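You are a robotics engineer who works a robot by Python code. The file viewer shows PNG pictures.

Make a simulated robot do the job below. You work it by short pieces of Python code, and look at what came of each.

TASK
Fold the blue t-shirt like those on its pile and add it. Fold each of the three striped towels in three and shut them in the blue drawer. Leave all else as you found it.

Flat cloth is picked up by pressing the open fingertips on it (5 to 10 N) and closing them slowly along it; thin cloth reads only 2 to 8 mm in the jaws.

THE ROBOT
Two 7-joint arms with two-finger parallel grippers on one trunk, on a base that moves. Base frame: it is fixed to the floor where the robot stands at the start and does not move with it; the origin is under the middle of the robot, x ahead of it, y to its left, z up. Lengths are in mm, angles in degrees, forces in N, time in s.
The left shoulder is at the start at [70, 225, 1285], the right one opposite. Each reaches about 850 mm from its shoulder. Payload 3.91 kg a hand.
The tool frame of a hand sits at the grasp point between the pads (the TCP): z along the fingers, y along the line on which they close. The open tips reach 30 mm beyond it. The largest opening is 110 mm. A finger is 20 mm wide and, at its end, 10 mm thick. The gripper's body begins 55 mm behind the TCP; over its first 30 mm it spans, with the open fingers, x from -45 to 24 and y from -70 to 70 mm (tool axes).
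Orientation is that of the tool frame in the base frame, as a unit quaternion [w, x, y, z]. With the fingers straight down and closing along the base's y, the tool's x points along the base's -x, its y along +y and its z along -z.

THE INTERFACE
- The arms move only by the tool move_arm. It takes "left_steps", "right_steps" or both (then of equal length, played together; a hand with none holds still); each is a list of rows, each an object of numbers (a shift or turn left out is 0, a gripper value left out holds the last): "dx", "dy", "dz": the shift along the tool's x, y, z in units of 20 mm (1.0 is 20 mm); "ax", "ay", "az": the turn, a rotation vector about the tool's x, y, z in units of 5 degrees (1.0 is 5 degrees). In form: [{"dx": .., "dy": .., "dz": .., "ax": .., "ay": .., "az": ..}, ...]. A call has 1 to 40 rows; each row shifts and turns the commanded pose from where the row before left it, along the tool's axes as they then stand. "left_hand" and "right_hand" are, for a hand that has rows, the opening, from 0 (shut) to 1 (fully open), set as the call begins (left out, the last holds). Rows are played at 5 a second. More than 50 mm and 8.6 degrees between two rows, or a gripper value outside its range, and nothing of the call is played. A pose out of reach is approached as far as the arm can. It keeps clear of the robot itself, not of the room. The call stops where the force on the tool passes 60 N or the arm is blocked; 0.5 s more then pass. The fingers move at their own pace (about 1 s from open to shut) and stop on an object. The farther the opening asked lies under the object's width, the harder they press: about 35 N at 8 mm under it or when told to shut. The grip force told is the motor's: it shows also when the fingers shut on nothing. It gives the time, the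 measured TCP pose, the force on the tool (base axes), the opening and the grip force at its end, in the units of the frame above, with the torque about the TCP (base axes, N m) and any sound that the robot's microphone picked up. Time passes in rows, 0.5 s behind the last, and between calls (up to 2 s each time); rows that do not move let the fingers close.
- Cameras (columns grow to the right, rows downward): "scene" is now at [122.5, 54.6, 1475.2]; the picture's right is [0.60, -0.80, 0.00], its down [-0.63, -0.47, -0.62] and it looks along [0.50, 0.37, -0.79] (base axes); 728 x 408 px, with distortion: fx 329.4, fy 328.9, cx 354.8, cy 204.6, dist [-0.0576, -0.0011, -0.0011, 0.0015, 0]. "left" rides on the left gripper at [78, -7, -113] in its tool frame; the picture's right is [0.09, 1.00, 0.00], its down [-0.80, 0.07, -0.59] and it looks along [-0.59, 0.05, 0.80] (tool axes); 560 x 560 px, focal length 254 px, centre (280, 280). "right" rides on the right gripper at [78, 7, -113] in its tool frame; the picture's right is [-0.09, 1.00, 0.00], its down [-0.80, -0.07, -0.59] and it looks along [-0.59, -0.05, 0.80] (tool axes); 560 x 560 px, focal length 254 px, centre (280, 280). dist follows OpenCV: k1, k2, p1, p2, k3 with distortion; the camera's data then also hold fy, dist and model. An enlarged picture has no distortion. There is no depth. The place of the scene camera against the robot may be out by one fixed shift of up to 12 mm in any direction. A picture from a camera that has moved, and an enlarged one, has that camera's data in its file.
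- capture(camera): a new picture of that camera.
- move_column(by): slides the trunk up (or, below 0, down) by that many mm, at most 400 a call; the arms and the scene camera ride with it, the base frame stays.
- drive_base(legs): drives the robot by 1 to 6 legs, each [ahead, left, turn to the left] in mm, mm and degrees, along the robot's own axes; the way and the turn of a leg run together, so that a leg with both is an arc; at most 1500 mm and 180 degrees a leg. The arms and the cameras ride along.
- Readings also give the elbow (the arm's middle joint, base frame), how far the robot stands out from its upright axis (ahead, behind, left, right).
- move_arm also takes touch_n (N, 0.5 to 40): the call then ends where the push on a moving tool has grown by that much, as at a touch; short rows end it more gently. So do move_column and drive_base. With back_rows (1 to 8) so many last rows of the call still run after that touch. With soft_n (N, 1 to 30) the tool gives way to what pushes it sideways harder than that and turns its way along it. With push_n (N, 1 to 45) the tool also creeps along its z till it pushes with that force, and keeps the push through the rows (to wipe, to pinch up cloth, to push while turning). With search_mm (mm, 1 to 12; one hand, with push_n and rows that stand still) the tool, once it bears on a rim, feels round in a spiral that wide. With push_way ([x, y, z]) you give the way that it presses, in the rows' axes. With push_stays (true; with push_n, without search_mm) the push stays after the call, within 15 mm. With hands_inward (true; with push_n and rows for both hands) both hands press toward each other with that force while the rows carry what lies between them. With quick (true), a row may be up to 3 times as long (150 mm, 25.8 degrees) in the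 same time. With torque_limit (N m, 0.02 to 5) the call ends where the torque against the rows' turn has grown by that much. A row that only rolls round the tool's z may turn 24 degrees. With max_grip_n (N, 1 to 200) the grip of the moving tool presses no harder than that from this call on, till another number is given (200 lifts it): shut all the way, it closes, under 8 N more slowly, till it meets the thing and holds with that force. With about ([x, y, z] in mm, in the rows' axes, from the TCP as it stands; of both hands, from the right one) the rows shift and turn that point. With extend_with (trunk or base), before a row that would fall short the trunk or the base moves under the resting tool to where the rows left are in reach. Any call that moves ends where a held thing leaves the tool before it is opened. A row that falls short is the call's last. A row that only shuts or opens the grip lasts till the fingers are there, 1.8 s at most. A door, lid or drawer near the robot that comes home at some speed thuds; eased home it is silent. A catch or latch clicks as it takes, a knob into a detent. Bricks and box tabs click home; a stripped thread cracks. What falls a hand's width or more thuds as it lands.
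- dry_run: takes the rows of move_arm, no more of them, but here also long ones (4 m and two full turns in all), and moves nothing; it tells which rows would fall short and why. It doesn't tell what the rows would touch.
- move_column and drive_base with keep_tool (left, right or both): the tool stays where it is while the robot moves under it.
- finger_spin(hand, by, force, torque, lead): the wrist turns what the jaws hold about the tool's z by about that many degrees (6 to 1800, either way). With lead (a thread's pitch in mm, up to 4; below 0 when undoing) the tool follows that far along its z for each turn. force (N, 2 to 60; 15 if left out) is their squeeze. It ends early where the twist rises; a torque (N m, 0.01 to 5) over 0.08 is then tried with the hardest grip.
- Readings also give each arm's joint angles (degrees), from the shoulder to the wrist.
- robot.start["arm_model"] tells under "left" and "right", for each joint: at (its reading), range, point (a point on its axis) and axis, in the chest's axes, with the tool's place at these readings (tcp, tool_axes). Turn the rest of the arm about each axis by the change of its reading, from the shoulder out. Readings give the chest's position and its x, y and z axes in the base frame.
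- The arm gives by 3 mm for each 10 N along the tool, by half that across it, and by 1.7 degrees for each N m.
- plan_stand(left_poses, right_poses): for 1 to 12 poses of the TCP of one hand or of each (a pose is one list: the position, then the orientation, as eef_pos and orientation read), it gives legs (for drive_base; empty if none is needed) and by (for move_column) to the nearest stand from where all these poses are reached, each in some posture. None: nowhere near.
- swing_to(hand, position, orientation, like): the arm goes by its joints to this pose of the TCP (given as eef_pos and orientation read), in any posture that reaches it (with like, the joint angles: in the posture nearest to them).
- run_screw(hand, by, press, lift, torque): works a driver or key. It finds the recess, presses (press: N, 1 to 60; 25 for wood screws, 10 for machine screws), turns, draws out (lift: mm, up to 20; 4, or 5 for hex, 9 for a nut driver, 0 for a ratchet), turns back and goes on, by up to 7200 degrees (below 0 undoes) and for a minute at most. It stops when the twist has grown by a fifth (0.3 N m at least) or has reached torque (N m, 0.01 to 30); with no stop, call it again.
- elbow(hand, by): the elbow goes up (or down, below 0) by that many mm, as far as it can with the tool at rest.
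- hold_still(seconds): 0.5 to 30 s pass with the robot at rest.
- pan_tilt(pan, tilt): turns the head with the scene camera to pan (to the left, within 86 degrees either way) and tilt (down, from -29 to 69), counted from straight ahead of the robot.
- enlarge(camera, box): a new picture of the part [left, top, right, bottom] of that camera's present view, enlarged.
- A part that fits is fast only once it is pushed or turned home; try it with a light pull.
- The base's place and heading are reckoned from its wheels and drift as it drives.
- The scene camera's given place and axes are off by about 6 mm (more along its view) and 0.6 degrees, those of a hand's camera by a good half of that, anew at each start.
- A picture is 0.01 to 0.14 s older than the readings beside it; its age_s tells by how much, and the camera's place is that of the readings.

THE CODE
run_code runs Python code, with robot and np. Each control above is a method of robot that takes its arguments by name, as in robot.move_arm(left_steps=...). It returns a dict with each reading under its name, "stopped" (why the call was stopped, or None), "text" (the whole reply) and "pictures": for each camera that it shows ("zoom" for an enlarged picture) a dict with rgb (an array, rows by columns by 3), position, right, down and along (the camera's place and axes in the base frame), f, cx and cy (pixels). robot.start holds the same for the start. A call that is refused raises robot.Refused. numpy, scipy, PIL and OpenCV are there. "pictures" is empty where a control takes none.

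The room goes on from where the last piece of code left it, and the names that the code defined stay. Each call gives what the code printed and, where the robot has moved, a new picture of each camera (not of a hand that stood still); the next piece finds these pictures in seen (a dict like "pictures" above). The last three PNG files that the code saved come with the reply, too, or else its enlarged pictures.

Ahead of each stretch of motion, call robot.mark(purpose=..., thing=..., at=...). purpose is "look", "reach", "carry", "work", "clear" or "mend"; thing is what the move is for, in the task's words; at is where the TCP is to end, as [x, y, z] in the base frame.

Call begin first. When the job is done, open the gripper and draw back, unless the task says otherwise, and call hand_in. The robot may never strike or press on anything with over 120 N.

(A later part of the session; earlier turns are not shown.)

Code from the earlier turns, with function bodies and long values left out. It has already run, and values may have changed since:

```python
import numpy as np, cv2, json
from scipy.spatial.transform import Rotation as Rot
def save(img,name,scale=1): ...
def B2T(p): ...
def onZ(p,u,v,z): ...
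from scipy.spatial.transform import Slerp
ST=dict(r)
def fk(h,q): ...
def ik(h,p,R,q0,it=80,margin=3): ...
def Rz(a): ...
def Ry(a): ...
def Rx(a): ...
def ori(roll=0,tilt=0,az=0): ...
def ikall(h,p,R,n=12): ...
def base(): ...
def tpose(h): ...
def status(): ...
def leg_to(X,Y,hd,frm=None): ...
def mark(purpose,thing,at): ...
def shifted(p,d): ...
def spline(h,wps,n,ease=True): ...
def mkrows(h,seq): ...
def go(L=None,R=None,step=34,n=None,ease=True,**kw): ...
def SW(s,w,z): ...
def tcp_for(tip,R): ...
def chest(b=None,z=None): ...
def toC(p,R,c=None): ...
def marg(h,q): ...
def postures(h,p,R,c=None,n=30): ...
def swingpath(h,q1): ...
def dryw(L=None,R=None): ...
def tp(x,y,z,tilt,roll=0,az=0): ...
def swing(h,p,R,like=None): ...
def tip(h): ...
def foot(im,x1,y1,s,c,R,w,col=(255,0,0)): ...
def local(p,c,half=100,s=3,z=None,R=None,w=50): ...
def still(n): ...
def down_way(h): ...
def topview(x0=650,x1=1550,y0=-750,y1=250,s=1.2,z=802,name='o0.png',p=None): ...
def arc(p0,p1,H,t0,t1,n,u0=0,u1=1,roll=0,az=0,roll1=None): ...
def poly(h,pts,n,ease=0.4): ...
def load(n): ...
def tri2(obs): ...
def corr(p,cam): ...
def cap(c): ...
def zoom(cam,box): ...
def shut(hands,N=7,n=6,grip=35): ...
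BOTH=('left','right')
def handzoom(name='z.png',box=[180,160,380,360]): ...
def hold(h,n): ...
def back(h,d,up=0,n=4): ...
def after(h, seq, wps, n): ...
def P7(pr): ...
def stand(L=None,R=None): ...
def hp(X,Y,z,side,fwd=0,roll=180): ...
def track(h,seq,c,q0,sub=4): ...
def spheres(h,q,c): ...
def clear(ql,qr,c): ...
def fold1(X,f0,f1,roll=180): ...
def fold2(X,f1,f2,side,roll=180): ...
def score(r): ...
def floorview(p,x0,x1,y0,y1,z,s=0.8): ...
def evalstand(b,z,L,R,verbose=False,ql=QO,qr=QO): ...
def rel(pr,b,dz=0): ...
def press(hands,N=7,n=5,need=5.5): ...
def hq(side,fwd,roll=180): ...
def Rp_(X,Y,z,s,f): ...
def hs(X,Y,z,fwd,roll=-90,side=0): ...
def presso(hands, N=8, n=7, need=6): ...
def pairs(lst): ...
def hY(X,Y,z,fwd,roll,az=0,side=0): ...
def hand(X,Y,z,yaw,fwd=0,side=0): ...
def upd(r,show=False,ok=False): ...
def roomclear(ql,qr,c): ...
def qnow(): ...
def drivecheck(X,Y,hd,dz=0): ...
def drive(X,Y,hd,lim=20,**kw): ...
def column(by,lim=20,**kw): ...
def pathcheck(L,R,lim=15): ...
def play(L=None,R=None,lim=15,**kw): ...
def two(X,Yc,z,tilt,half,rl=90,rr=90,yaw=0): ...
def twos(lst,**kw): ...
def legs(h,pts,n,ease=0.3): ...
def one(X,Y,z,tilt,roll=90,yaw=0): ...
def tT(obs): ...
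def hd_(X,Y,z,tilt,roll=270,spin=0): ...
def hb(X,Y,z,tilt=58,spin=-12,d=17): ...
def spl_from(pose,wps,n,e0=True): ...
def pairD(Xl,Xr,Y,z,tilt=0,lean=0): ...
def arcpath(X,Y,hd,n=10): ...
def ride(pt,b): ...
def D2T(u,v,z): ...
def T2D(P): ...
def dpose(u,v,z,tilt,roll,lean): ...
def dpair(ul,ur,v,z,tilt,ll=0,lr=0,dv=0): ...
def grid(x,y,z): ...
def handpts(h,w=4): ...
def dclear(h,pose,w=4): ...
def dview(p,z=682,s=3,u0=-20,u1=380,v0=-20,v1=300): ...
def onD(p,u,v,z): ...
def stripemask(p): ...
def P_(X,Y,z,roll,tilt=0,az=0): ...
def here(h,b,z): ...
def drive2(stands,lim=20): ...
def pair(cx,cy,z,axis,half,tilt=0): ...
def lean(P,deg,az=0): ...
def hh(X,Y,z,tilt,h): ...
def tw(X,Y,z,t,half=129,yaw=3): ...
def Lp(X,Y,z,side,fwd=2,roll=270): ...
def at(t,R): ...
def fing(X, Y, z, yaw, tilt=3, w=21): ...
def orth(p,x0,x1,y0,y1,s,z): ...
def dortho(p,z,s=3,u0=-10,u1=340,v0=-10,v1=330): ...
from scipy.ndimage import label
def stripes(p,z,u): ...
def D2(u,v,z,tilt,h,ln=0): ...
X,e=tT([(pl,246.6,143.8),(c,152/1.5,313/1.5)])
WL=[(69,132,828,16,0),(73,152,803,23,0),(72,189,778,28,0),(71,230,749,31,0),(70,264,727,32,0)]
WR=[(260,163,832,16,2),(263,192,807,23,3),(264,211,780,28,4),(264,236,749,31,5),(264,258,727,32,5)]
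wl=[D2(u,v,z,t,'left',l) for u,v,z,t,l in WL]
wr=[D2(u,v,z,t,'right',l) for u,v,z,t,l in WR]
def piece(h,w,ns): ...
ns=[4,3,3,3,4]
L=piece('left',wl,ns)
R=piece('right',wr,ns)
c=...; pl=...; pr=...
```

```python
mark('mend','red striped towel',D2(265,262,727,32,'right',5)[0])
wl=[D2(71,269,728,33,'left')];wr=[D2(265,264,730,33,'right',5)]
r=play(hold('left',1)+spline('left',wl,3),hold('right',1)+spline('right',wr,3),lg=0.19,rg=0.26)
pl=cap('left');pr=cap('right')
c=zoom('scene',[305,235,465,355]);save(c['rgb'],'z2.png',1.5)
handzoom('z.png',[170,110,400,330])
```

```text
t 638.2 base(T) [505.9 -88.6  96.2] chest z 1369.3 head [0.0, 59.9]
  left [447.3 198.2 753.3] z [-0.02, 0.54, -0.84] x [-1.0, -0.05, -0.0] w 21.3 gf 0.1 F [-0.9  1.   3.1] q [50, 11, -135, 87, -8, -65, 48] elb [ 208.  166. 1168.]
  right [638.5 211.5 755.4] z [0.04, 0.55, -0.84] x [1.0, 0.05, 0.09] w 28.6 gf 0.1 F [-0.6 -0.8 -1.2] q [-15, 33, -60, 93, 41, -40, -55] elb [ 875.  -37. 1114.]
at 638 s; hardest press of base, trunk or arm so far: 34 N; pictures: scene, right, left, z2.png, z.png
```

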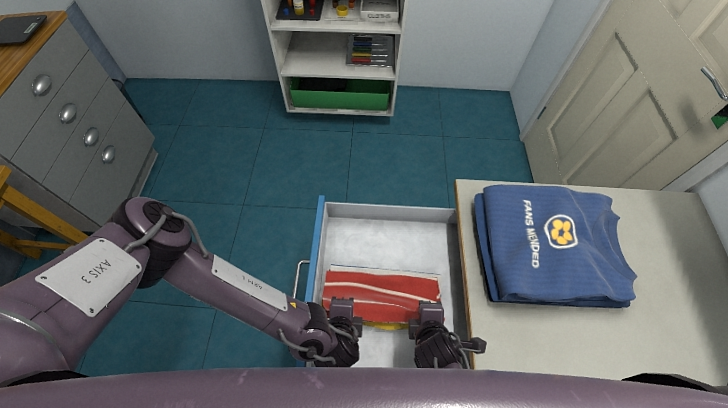

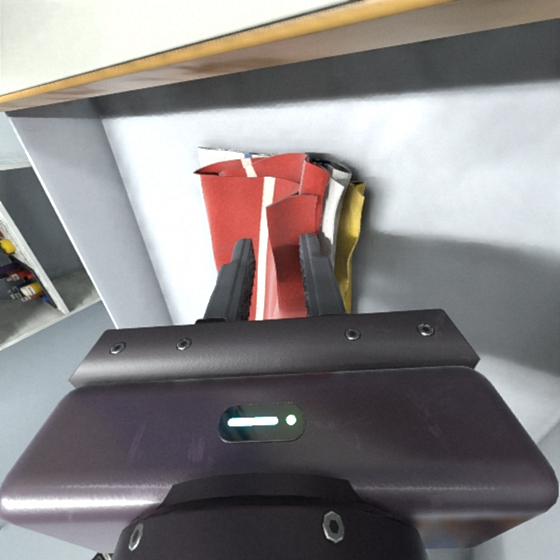

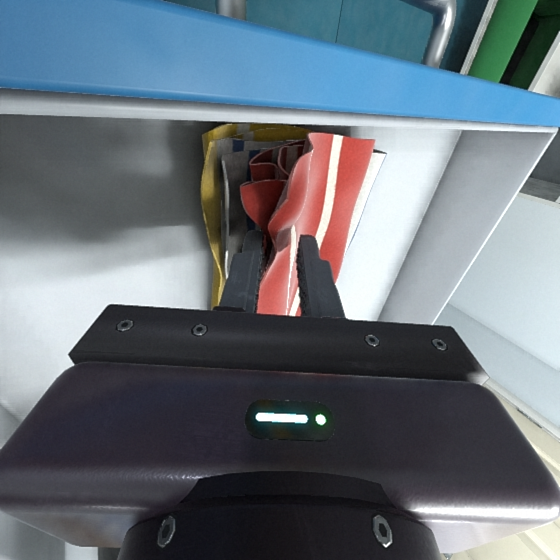

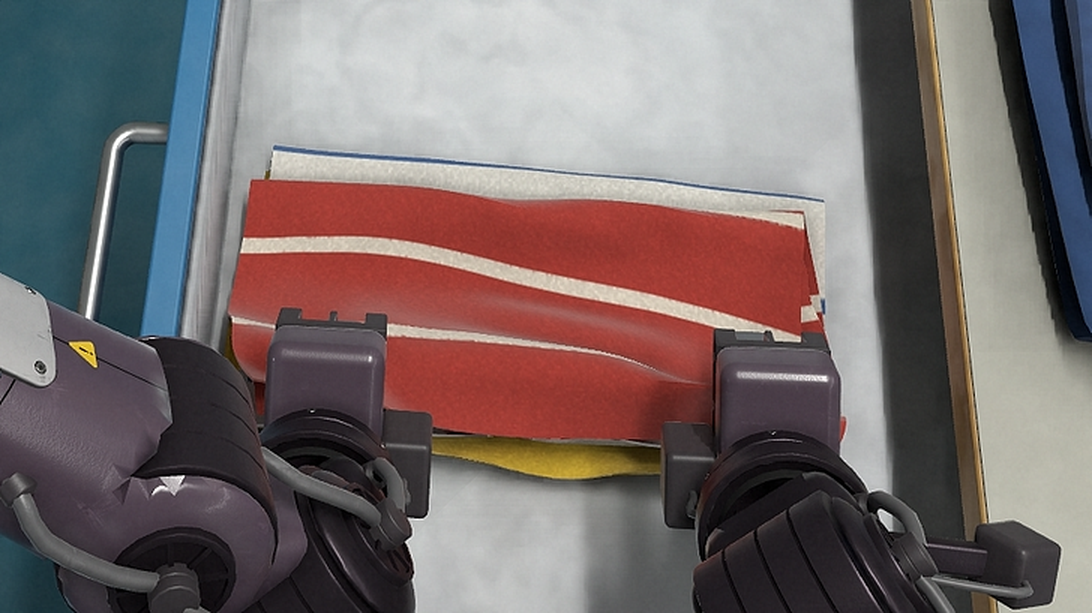

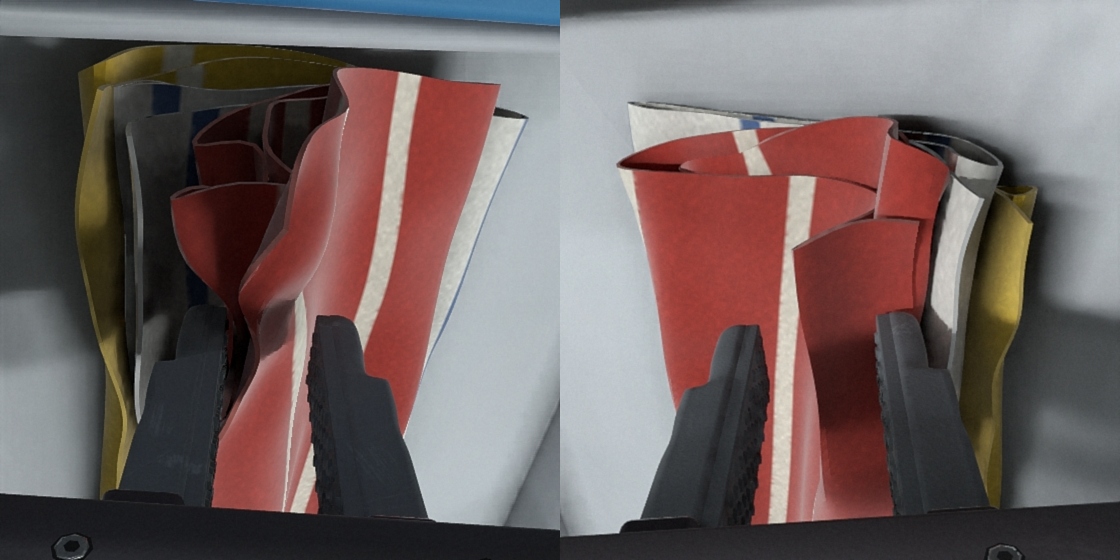

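```python
wl=[D2(71,308,726,32,'left'),D2(66,322,760,22,'left'),D2(55,328,850,10,'left')]
wr=[D2(265,304,728,32,'right',5),D2(266,320,762,22,'right',5),D2(272,328,850,10,'right',4)]
L=spline('left',wl,11);R=spline('right',wr,11)
print([min(list(dclear('left',x,21).values())+[99]) for x in L],[min(list(dclear('right',x,29).values())+[99]) for x in R])
if dryw(L,R):
    mark('clear','red striped towel',wr[-1][0])
    r=play(L,R)
    pl=cap('left');pr=cap('right')
    c=zoom('scene',[305,235,465,355]);save(dortho(c,715,3,-10,340,120,360),'o1.png')
    a=zoom('left',[230,110,440,320]);b=zoom('right',[130,110,340,320]);save(np.hstack([a['rgb'],b['rgb']]),'z.png',1.4)
```

```text
[36, 30, 26, 29, 99, 99, 99, 99, 99, 99, 99] [35, 33, 27, 31, 99, 99, 99, 99, 99, 99, 99]
DRY: every row is in reach
t 641.0 base(T) [505.9 -88.6  96.2] chest z 1369.2 head [0.0, 59.9]
  left [434.3 149.4 879.6] z [-0.01, 0.18, -0.98] x [-1.0, -0.05, -0.0] w 21.3 gf 0.1 F [-0.3  3.   2.3] q [27, 28, -79, 111, -80, -67, 66] elb [ 138.   67. 1128.]
  right [649.3 159.6 879. ] z [0.06, 0.18, -0.98] x [1.0, 0.05, 0.07] w 28.6 gf 0.0 F [-0.  -1.2 -0.3] q [-32, 38, -37, 126, 19, -75, -54] elb [ 910.  -90. 1154.]
at 641 s; hardest press of base, trunk or arm so far: 34 N; pictures: scene, right, left, o1.png, z.png
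```

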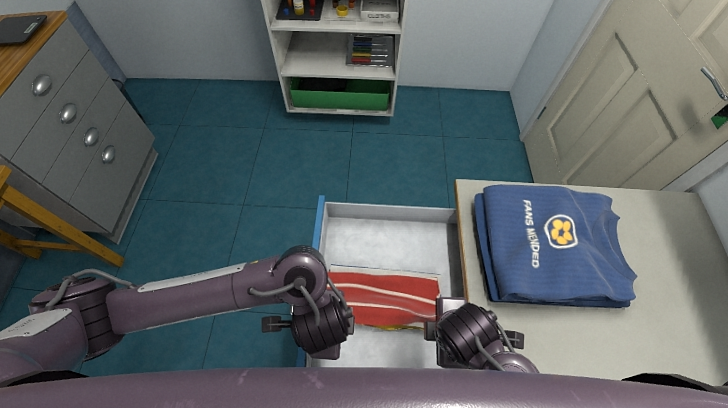

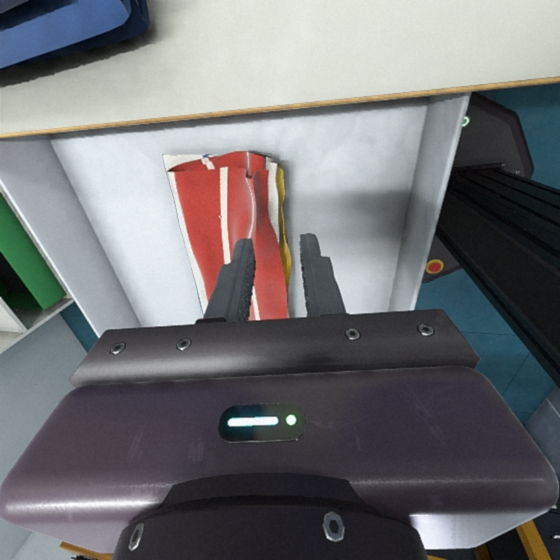

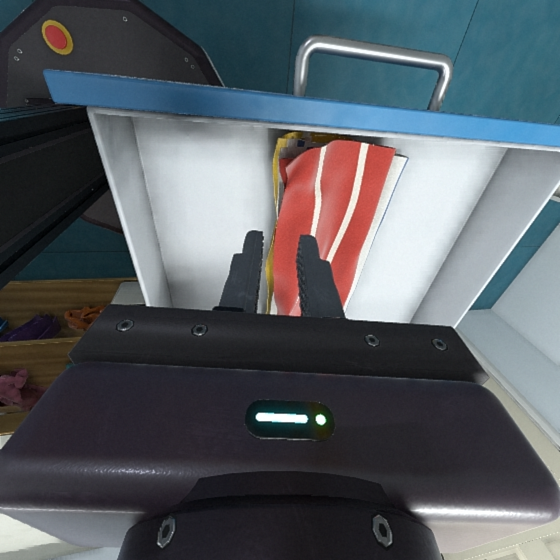

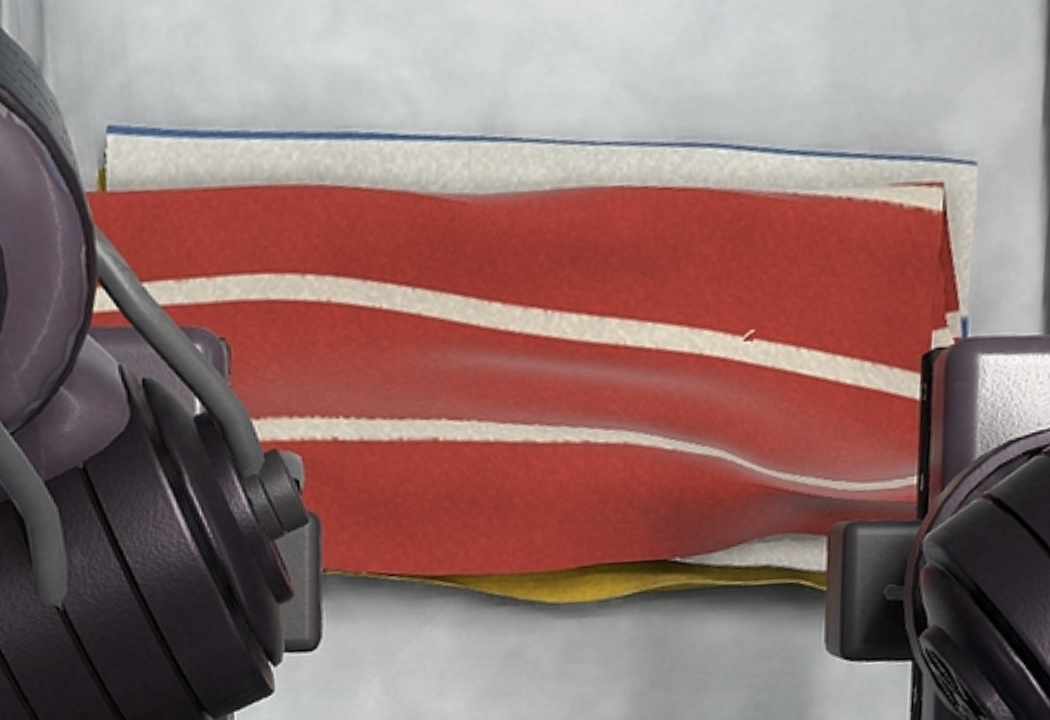

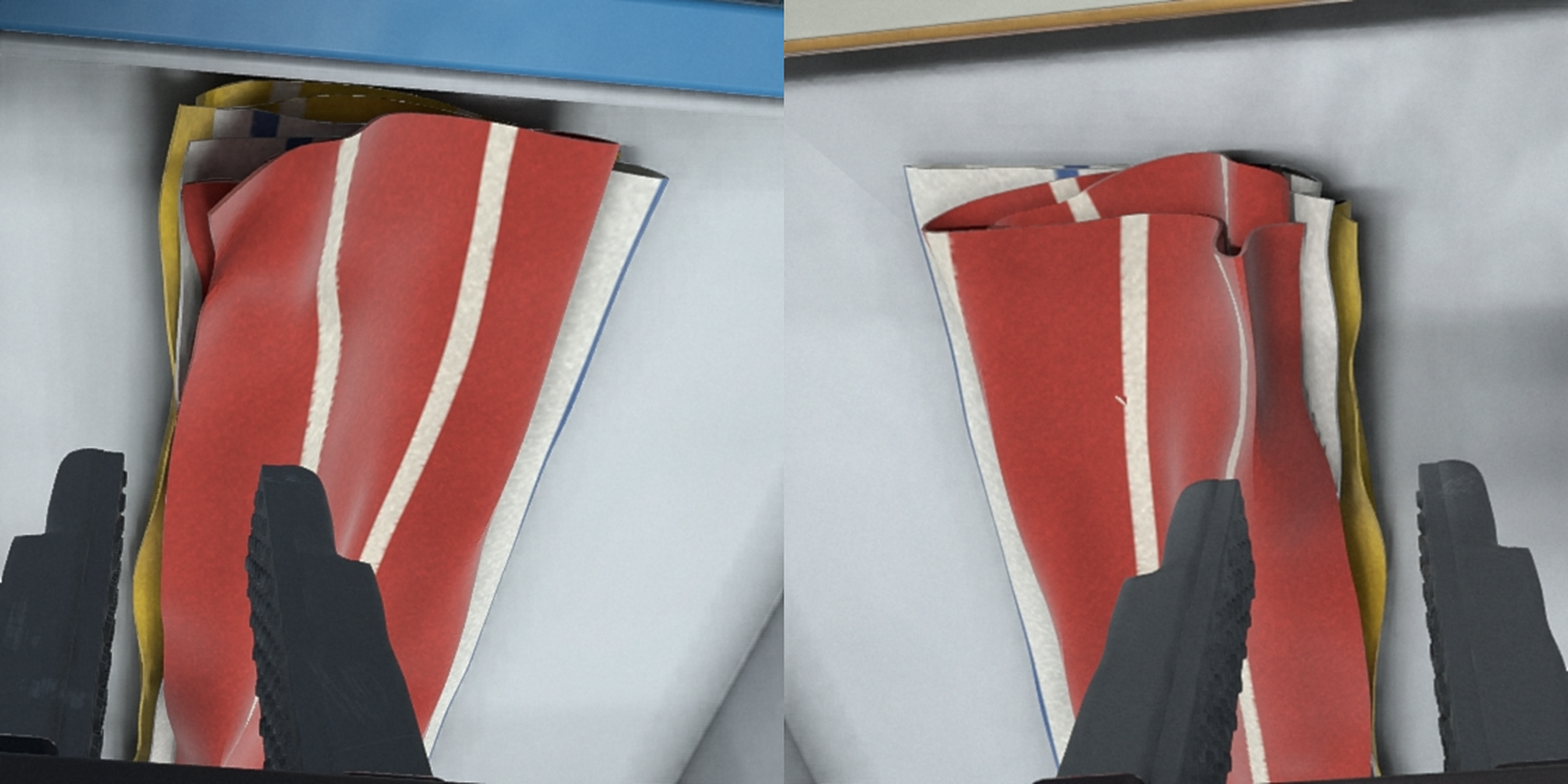

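```python
wl=[D2(62,262,800,3,'left'),D2(64,251,758,0,'left')];wr=[D2(262,260,800,3,'right',3),D2(260,248,758,0,'right',2)]
L=spline('left',wl,7);R=spline('right',wr,7)
ok=dryw(L+spl_from(wl[-1],[D2(64,251,686,0,'left')],4),R+spl_from(wr[-1],[D2(260,248,686,0,'right',2)],4))
print(dclear('left',D2(64,251,688,0,'left'),108),dclear('right',D2(260,248,688,0,'right',2),108))
if ok:
    mark('mend','red striped towel',D2(260,248,690,0,'right',2)[0])
    pl0,pr0=pl,pr
    r=play(L,R,lg=80/110,rg=66/110)
    pl=cap('left');pr=cap('right')
    save(np.hstack([dortho(pl,718,3,-10,160,140,350),dortho(pr,718,3,170,340,140,350)]),'o1.png',1.5)
```

```text
DRY: every row is in reach
{'floor': 8} {'table': 26, 'pile': 16, 'floor': 8}
t 643.5 base(T) [505.9 -88.6  96.2] chest z 1369.3 head [0.0, 59.9]
  left [439.1 231.9 787.5] z [-0.0, -0.0, -1.0] x [-1.0, -0.05, 0.0] w 79.5 gf 0.0 F [-0.9  0.7  3.2] q [33, 19, -78, 79, -63, -49, 38] elb [ 178.  104. 1128.]
  right [634.7 244.9 788.2] z [0.04, -0.0, -1.0] x [1.0, 0.05, 0.04] w 65.7 gf 0.0 F [-1.5 -2.   1.3] q [-19, 8, -16, 97, 0, -78, -69] elb [ 767.  -73. 1082.]
at 644 s; hardest press of base, trunk or arm so far: 34 N; pictures: scene, right, left, o1.png
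```

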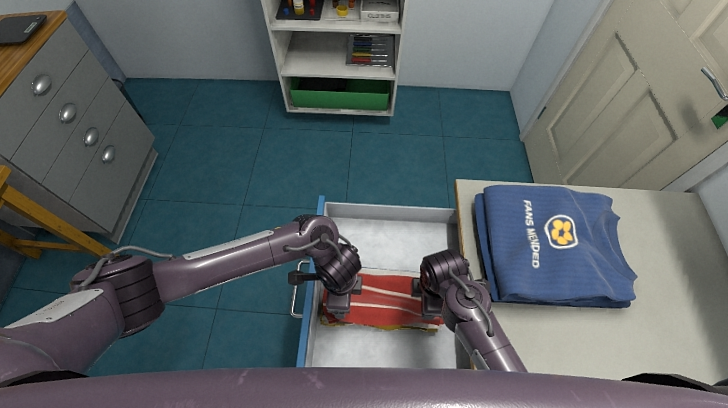

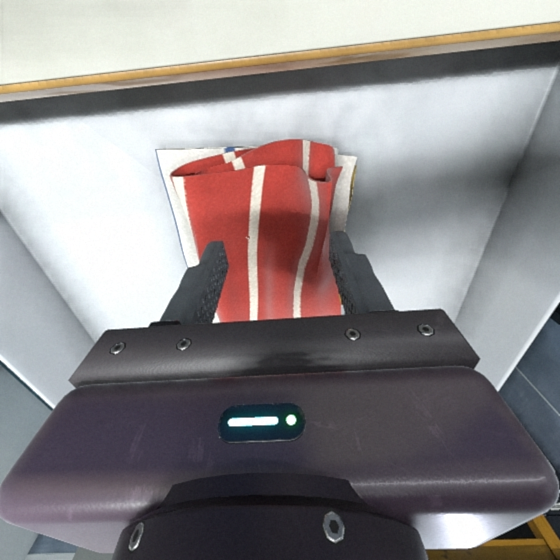

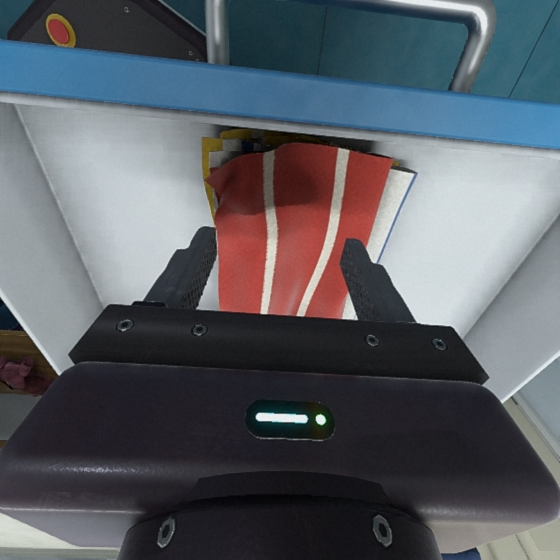

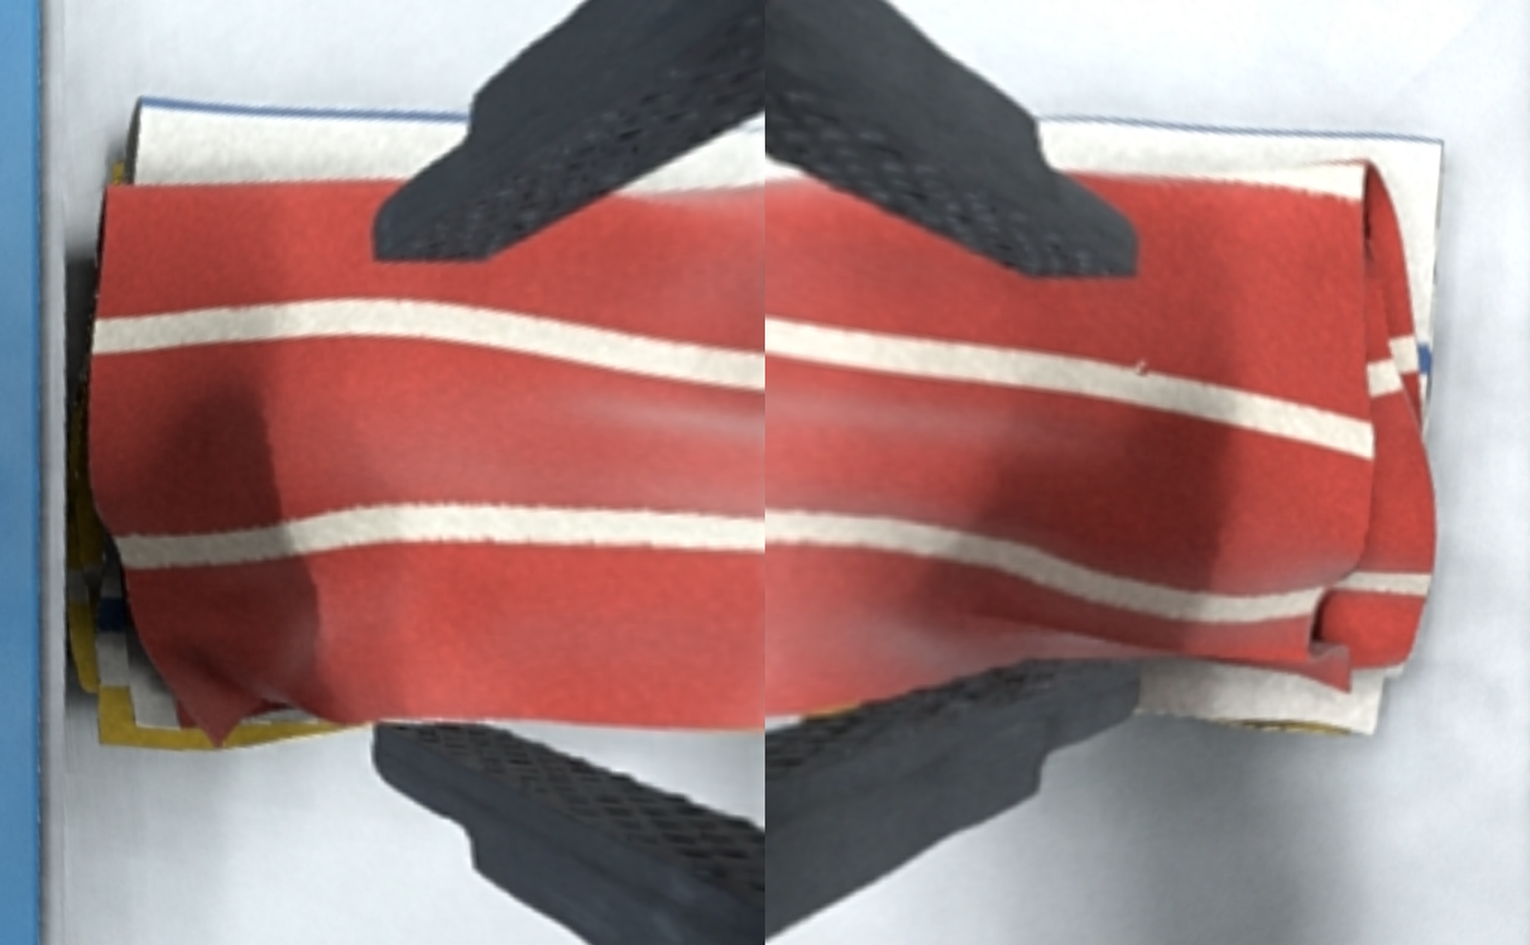

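```python
def stripes2(p,z,u,v0=185,v1=300):
    im=dortho(p,z,2,u-3,u+3,v0,v1).astype(float).mean(1)
    w=(im[:,1]/im[:,0]>0.72)&(im[:,0]>90)
    lab,n=label(w);return [v0+round(float(np.mean(np.where(lab==k)[0])/2),1) for k in range(1,n+1) if 2<(lab==k).sum()<30]
for nm,pa,pb,us in (('left',pl0,pl,(30,60,90,130)),('right',pr0,pr,(200,230,260,285))):
    Ca=T2D(B2T(np.array(pa['position'])))[0];Cb=T2D(B2T(np.array(pb['position'])))[0]
    for u in us:
        a=stripes2(pa,720,u);b=stripes2(pb,720,u);o=[]
        for va in a:
            for vb in b:
                if abs(va-vb)<14:
                    sa=(Ca[1]-va)/(Ca[2]-720);sb=(Cb[1]-vb)/(Cb[2]-720);dz=(vb-va)/(sa-sb);o.append((round(va+sa*dz),round(720+dz)))
        print(nm,u,a,b,o)
a=zoom('left',[190,120,430,300]);b=zoom('right',[145,120,375,300]);save(np.hstack([a['rgb'],b['rgb']]),'z.png',1.4)
```

```text
left 30 [219.5, 264.0] [213.5, 262.0] [(208, 698), (262, 715)]
left 60 [217.2, 262.0] [211.0, 258.2] [(205, 697), (258, 710)]
left 90 [219.0, 258.5] [212.2, 255.8] [(206, 695), (256, 713)]
left 130 [186.5, 226.5, 249.5] [219.0, 257.0] [(213, 693), (257, 738)]
right 200 [228.5, 238.5] [218.8, 258.5] [(212, 687)]
right 230 [231.5, 263.8, 297.2] [222.2, 264.8] [(217, 689), (265, 722)]
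right 260 [236.5, 272.5, 294.2] [227.5, 273.5, 294.2] [(223, 691), (273, 722), (294, 720)]
right 285 [241.5, 270.5, 295.5] [232.8, 274.2, 294.0] [(230, 693), (273, 728), (295, 717)]
at 644 s; hardest press of base, trunk or arm so far: 34 N; pictures: z.png
```

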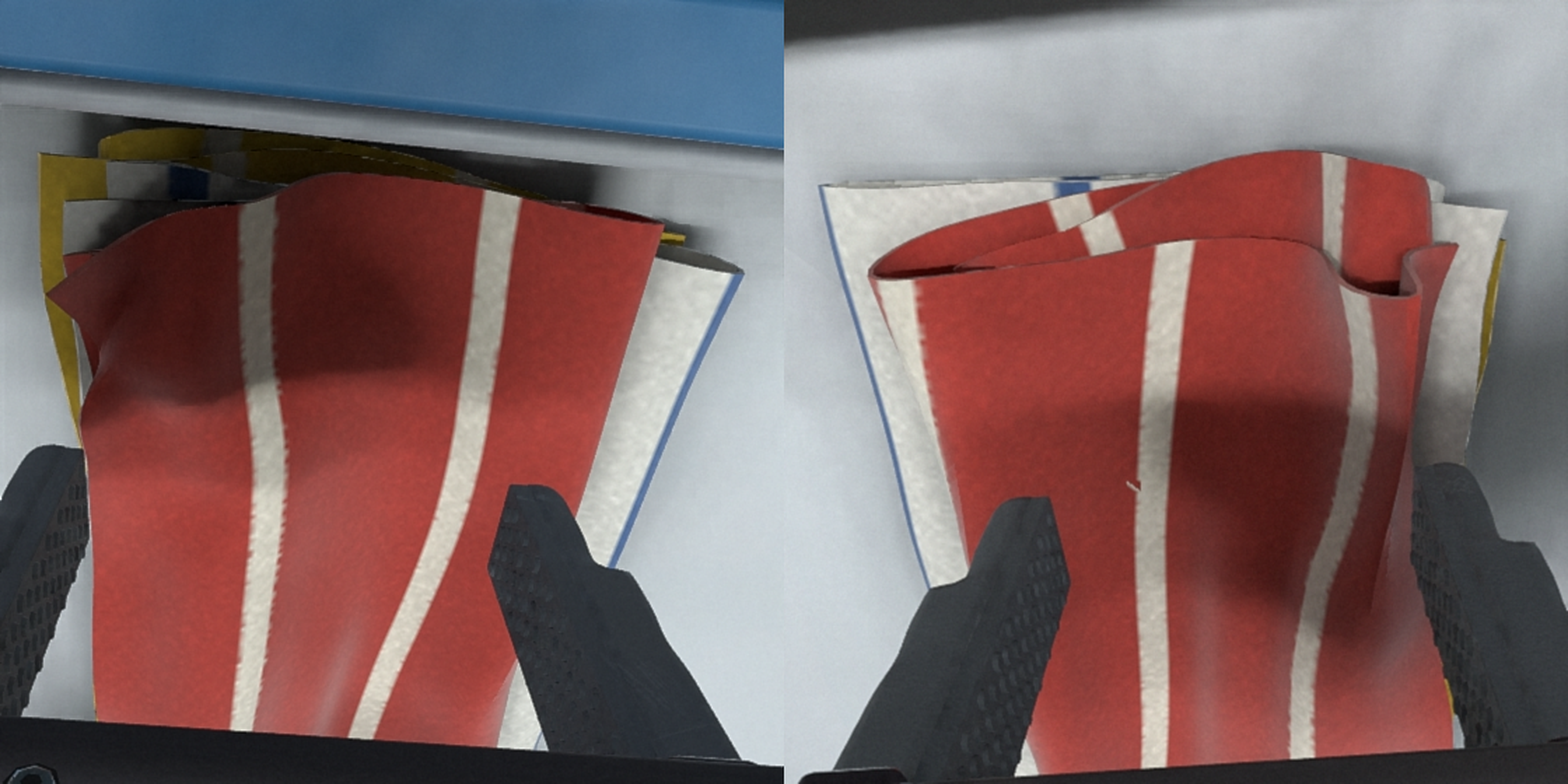

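```python
wl=[D2(100,248,742,0,'left'),D2(106,247.5,696,0,'left')];wr=[D2(258,245,740,0,'right',2),D2(258,245,696,0,'right',2)]
L=spline('left',wl,7);R=spline('right',wr,7)
ok=dryw(L+[D2(106,247.5,686,0,'left')],R+[D2(258,245,686,0,'right',2)])
if ok:
    mark('mend','red striped towel',D2(258,245,690,0,'right',2)[0])
    r=play(L,R,show=False)
    press(BOTH,7,5,5)
    print(T2D(tip('left')),T2D(tip('right')))
    pl=cap('left');pr=cap('right')
    save(np.hstack([dortho(pl,697,3,-10,160,140,350),dortho(pr,697,3,170,340,140,350)]),'o1.png',1.5)
```

```text
DRY: every row is in reach
press [3.3, 5.6] [array([481.4, 237.6, 694.5]), array([630.5, 249.2, 698.6])]
press [3.4, 6.9] [array([480.7, 237.9, 691.8]), array([631.1, 249.3, 698.5])]
press [4.6, 6.8] [array([481.5, 238.1, 689.7]), array([630.7, 249.1, 698.4])]
[[106.6 246.9 689.7]] [[256.1 243.2 698.4]]
at 649 s; hardest press of base, trunk or arm so far: 34 N; pictures: scene, right, left, o1.png
```

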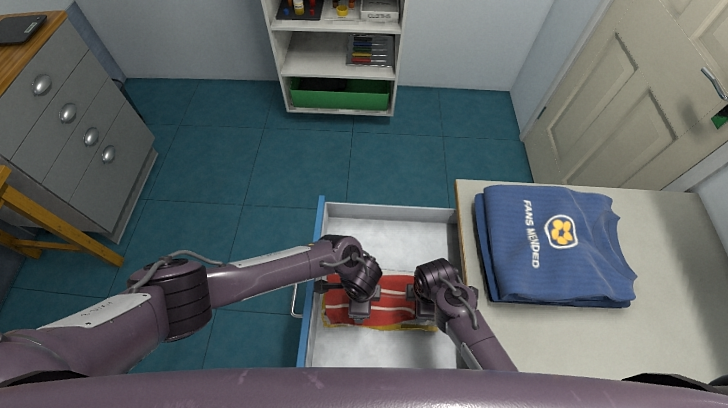

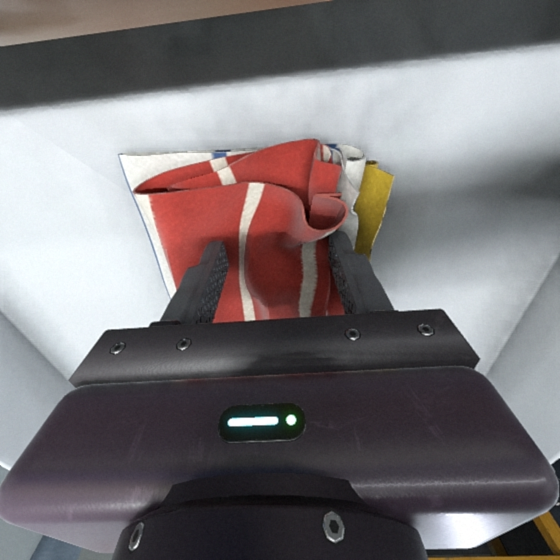

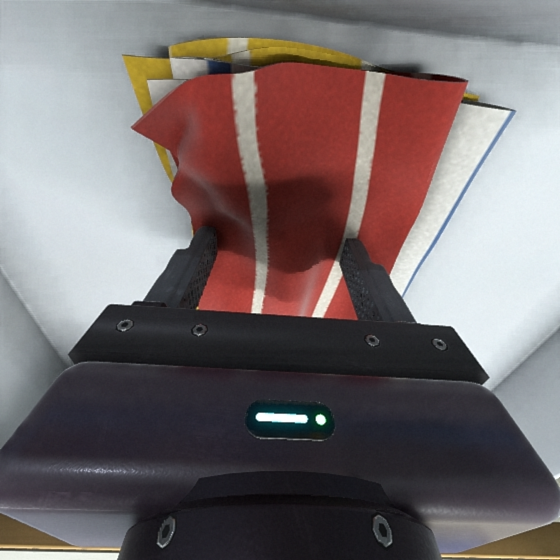

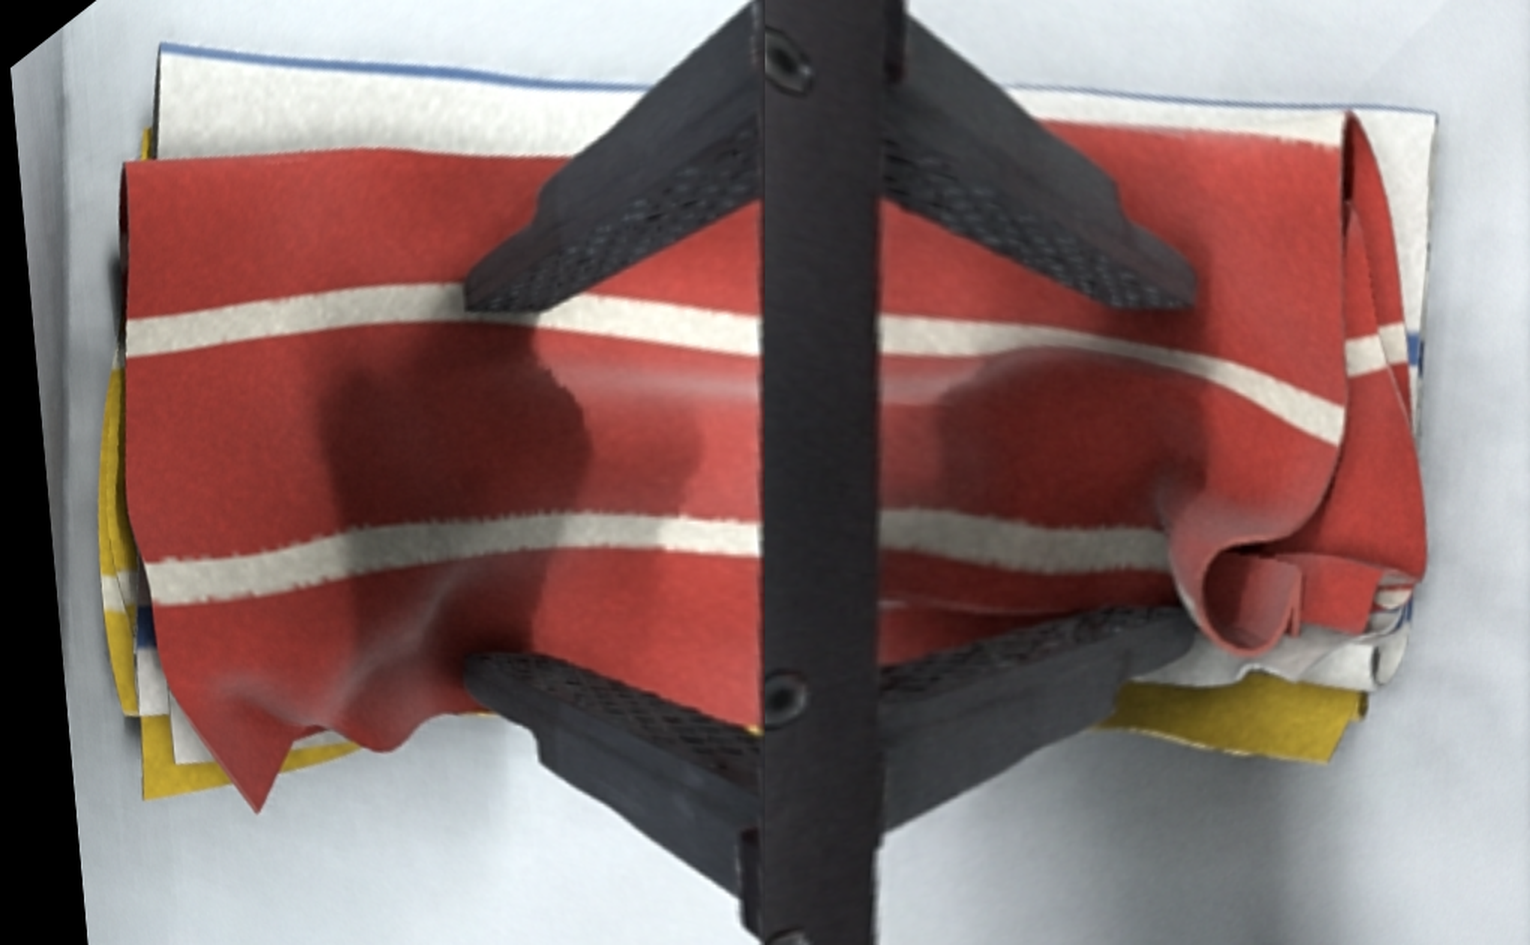

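```python
tl=T2D(tip('left'))[0];tr=T2D(tip('right'))[0]
PL=D2(tl[0],tl[1],tl[2],0,'left');PR=D2(tr[0],tr[1],tr[2]-4.2,-6,'right',2)
print(dclear('right',PR,100))
play([PL]*3,spline('right',[PR],2)+[PR],show=False)
print(ST['left_wrist_force'],ST['right_wrist_force'],T2D(tip('right')))
r=upd(robot.move_arm(left_steps=still(4),right_steps=still(4),left_hand=100/110,right_hand=100/110,push_n=7),True)
print(T2D(tip('left')),T2D(tip('right')))
pl=cap('left');pr=cap('right')
save(np.hstack([dortho(pl,695,3,-10,160,130,350),dortho(pr,695,3,170,340,130,350)]),'o1.png',1.5)
```

```text
{'table': 30, 'pile': 20, 'floor': 8}
[-1.2, 2.3, 3.3] [-0.9, -3.0, 3.9] [[256.9 243.4 693.5]]
t 651.8 base(T) [506.  -88.6  96.2] chest z 1369.3 head [0.0, 59.9]
  left [481.5 237.7 717.5] z [0.0, 0.01, -1.0] x [-1.0, -0.05, -0.0] w 99.5 gf 0.0 F [-0.6  0.5  7.6] q [32, 7, -85, 58, -47, -43, 27] elb [ 240.  111. 1116.]
  right [630.2 250.9 722.6] z [0.04, -0.09, -1.0] x [1.0, 0.05, 0.04] w 99.5 gf 0.0 F [-1.  -4.3  6.7] q [-11, 4, -15, 79, -2, -72, -68] elb [ 743.  -34. 1072.]
[[106.6 247.  687.5]] [[256.8 244.1 692.7]]
at 652 s; hardest press of base, trunk or arm so far: 34 N; pictures: scene, right, left, o1.png
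```

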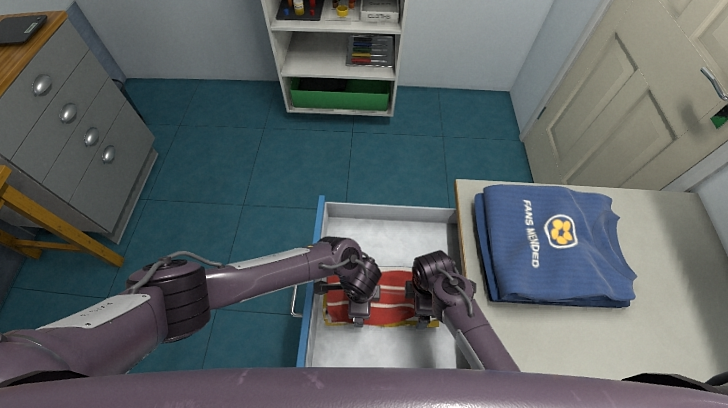

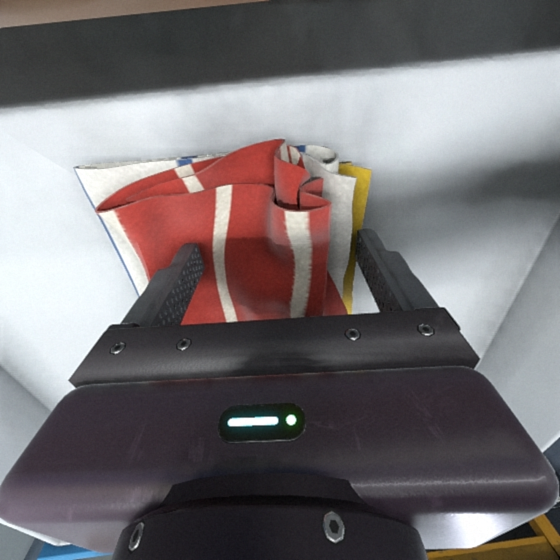

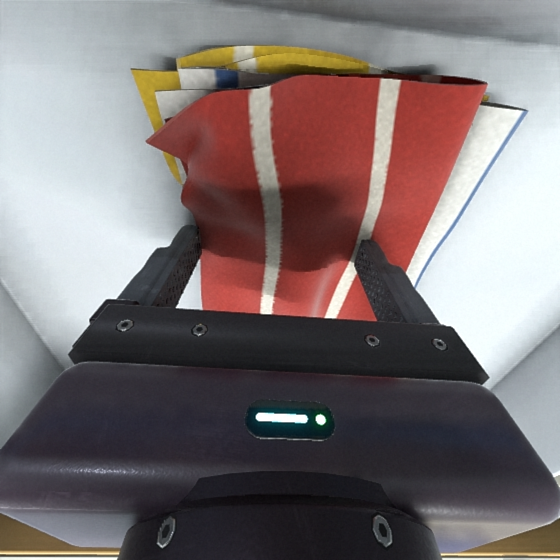

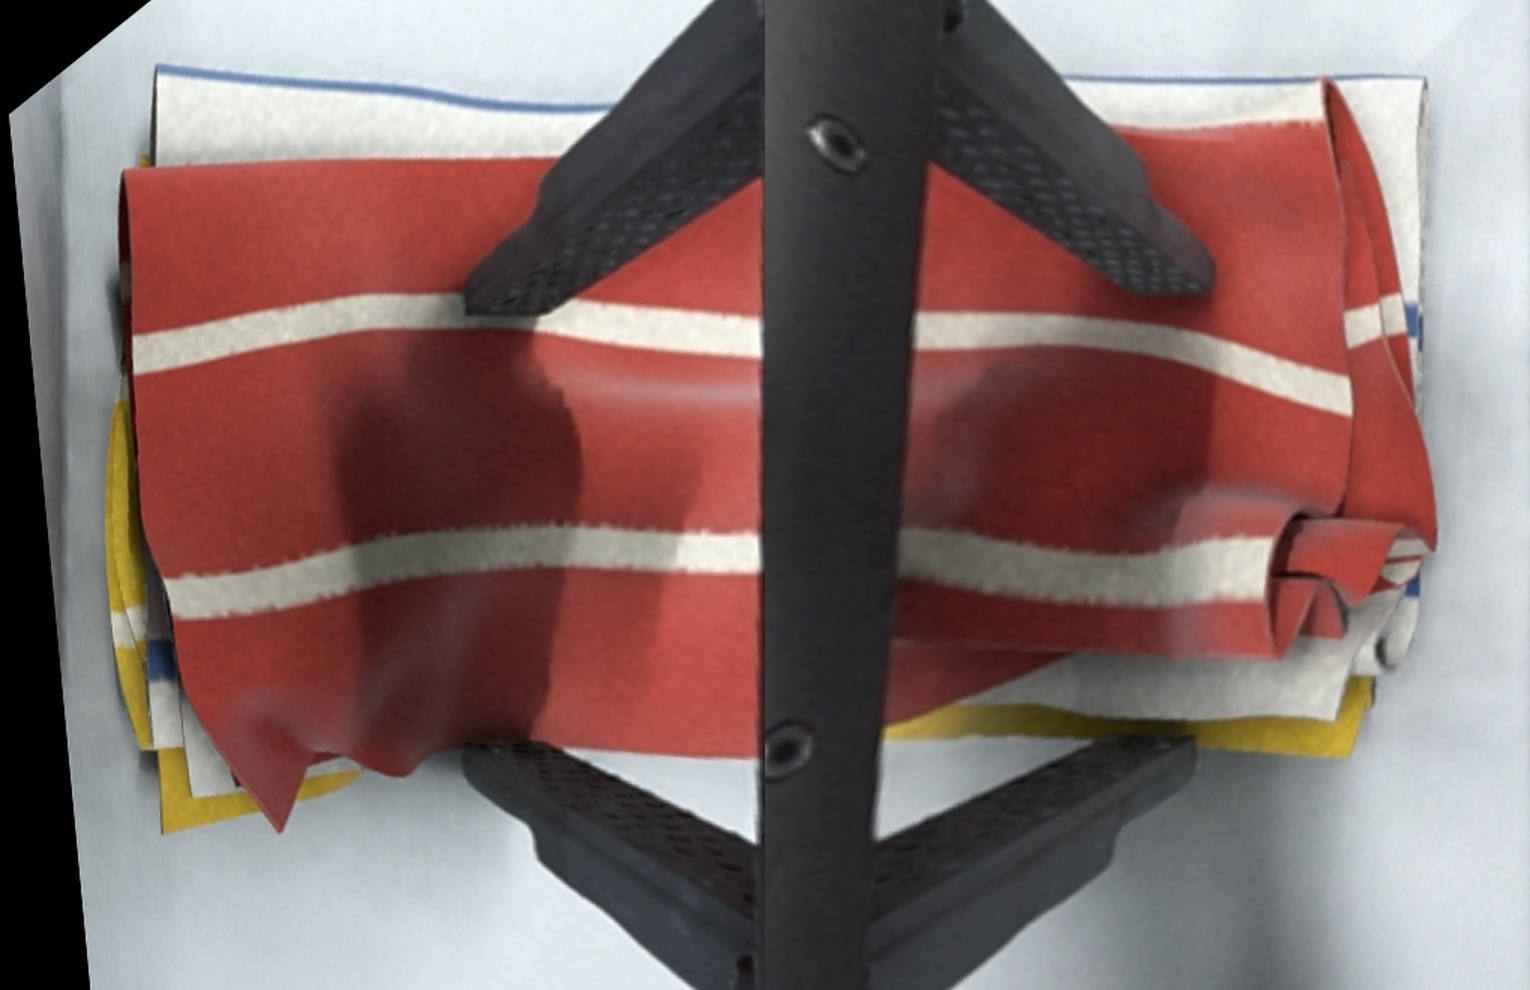

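```python
wl=[D2(104,250,728,2,'left'),D2(75,300,765,18,'left'),D2(54,330,762,32,'left')]
wr=[D2(257,246,730,-3,'right',3),D2(264,256,752,4,'right',5),D2(270,264,750,8,'right',7)]
L=spline('left',wl,10);R=spline('right',wr,10)
print([min(list(dclear('left',x,60).values())+[99]) for x in L],[min(list(dclear('right',x,60).values())+[99]) for x in R])
if dryw(L,R):
    mark('mend','red striped towel: top flap',wr[-1][0])
    pl0,pr0=pl,pr
    play(L[:3],R[:3],show=False)
    r=play(L[3:],R[3:],lg=30/110,rg=44/110)
    pl=cap('left');pr=cap('right')
    zl=zoom('left',[215,130,375,290]);zr=zoom('right',[200,130,360,290]);save(np.hstack([zl['rgb'],zr['rgb']]),'z.png',1.4)
    c=zoom('scene',[305,235,465,355]);save(c['rgb'],'z2.png',1.5)
```

```text
[23, 99, 99, 99, 99, 99, 99, 99, 99, 32] [18, 20, 21, 22, 26, 32, 35, 36, 36, 36]
DRY: every row is in reach
t 654.8 base(T) [505.9 -88.6  96.2] chest z 1369.3 head [0.0, 59.9]
  left [434.2 137.3 786.7] z [-0.03, 0.53, -0.85] x [-1.0, -0.05, 0.0] w 30.4 gf 0.0 F [-2.   3.1  3. ] q [49, 16, -138, 99, 4, -75, 39] elb [ 181.  156. 1168.]
  right [642.6 224.9 779.2] z [0.11, 0.14, -0.98] x [0.99, 0.05, 0.12] w 44.1 gf 0.0 F [-1.7 -1.2 -0.9] q [-20, 22, -32, 100, 11, -70, -59] elb [ 831.  -64. 1098.]
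at 655 s; hardest press of base, trunk or arm so far: 34 N; pictures: scene, right, left, z.png, z2.png
```

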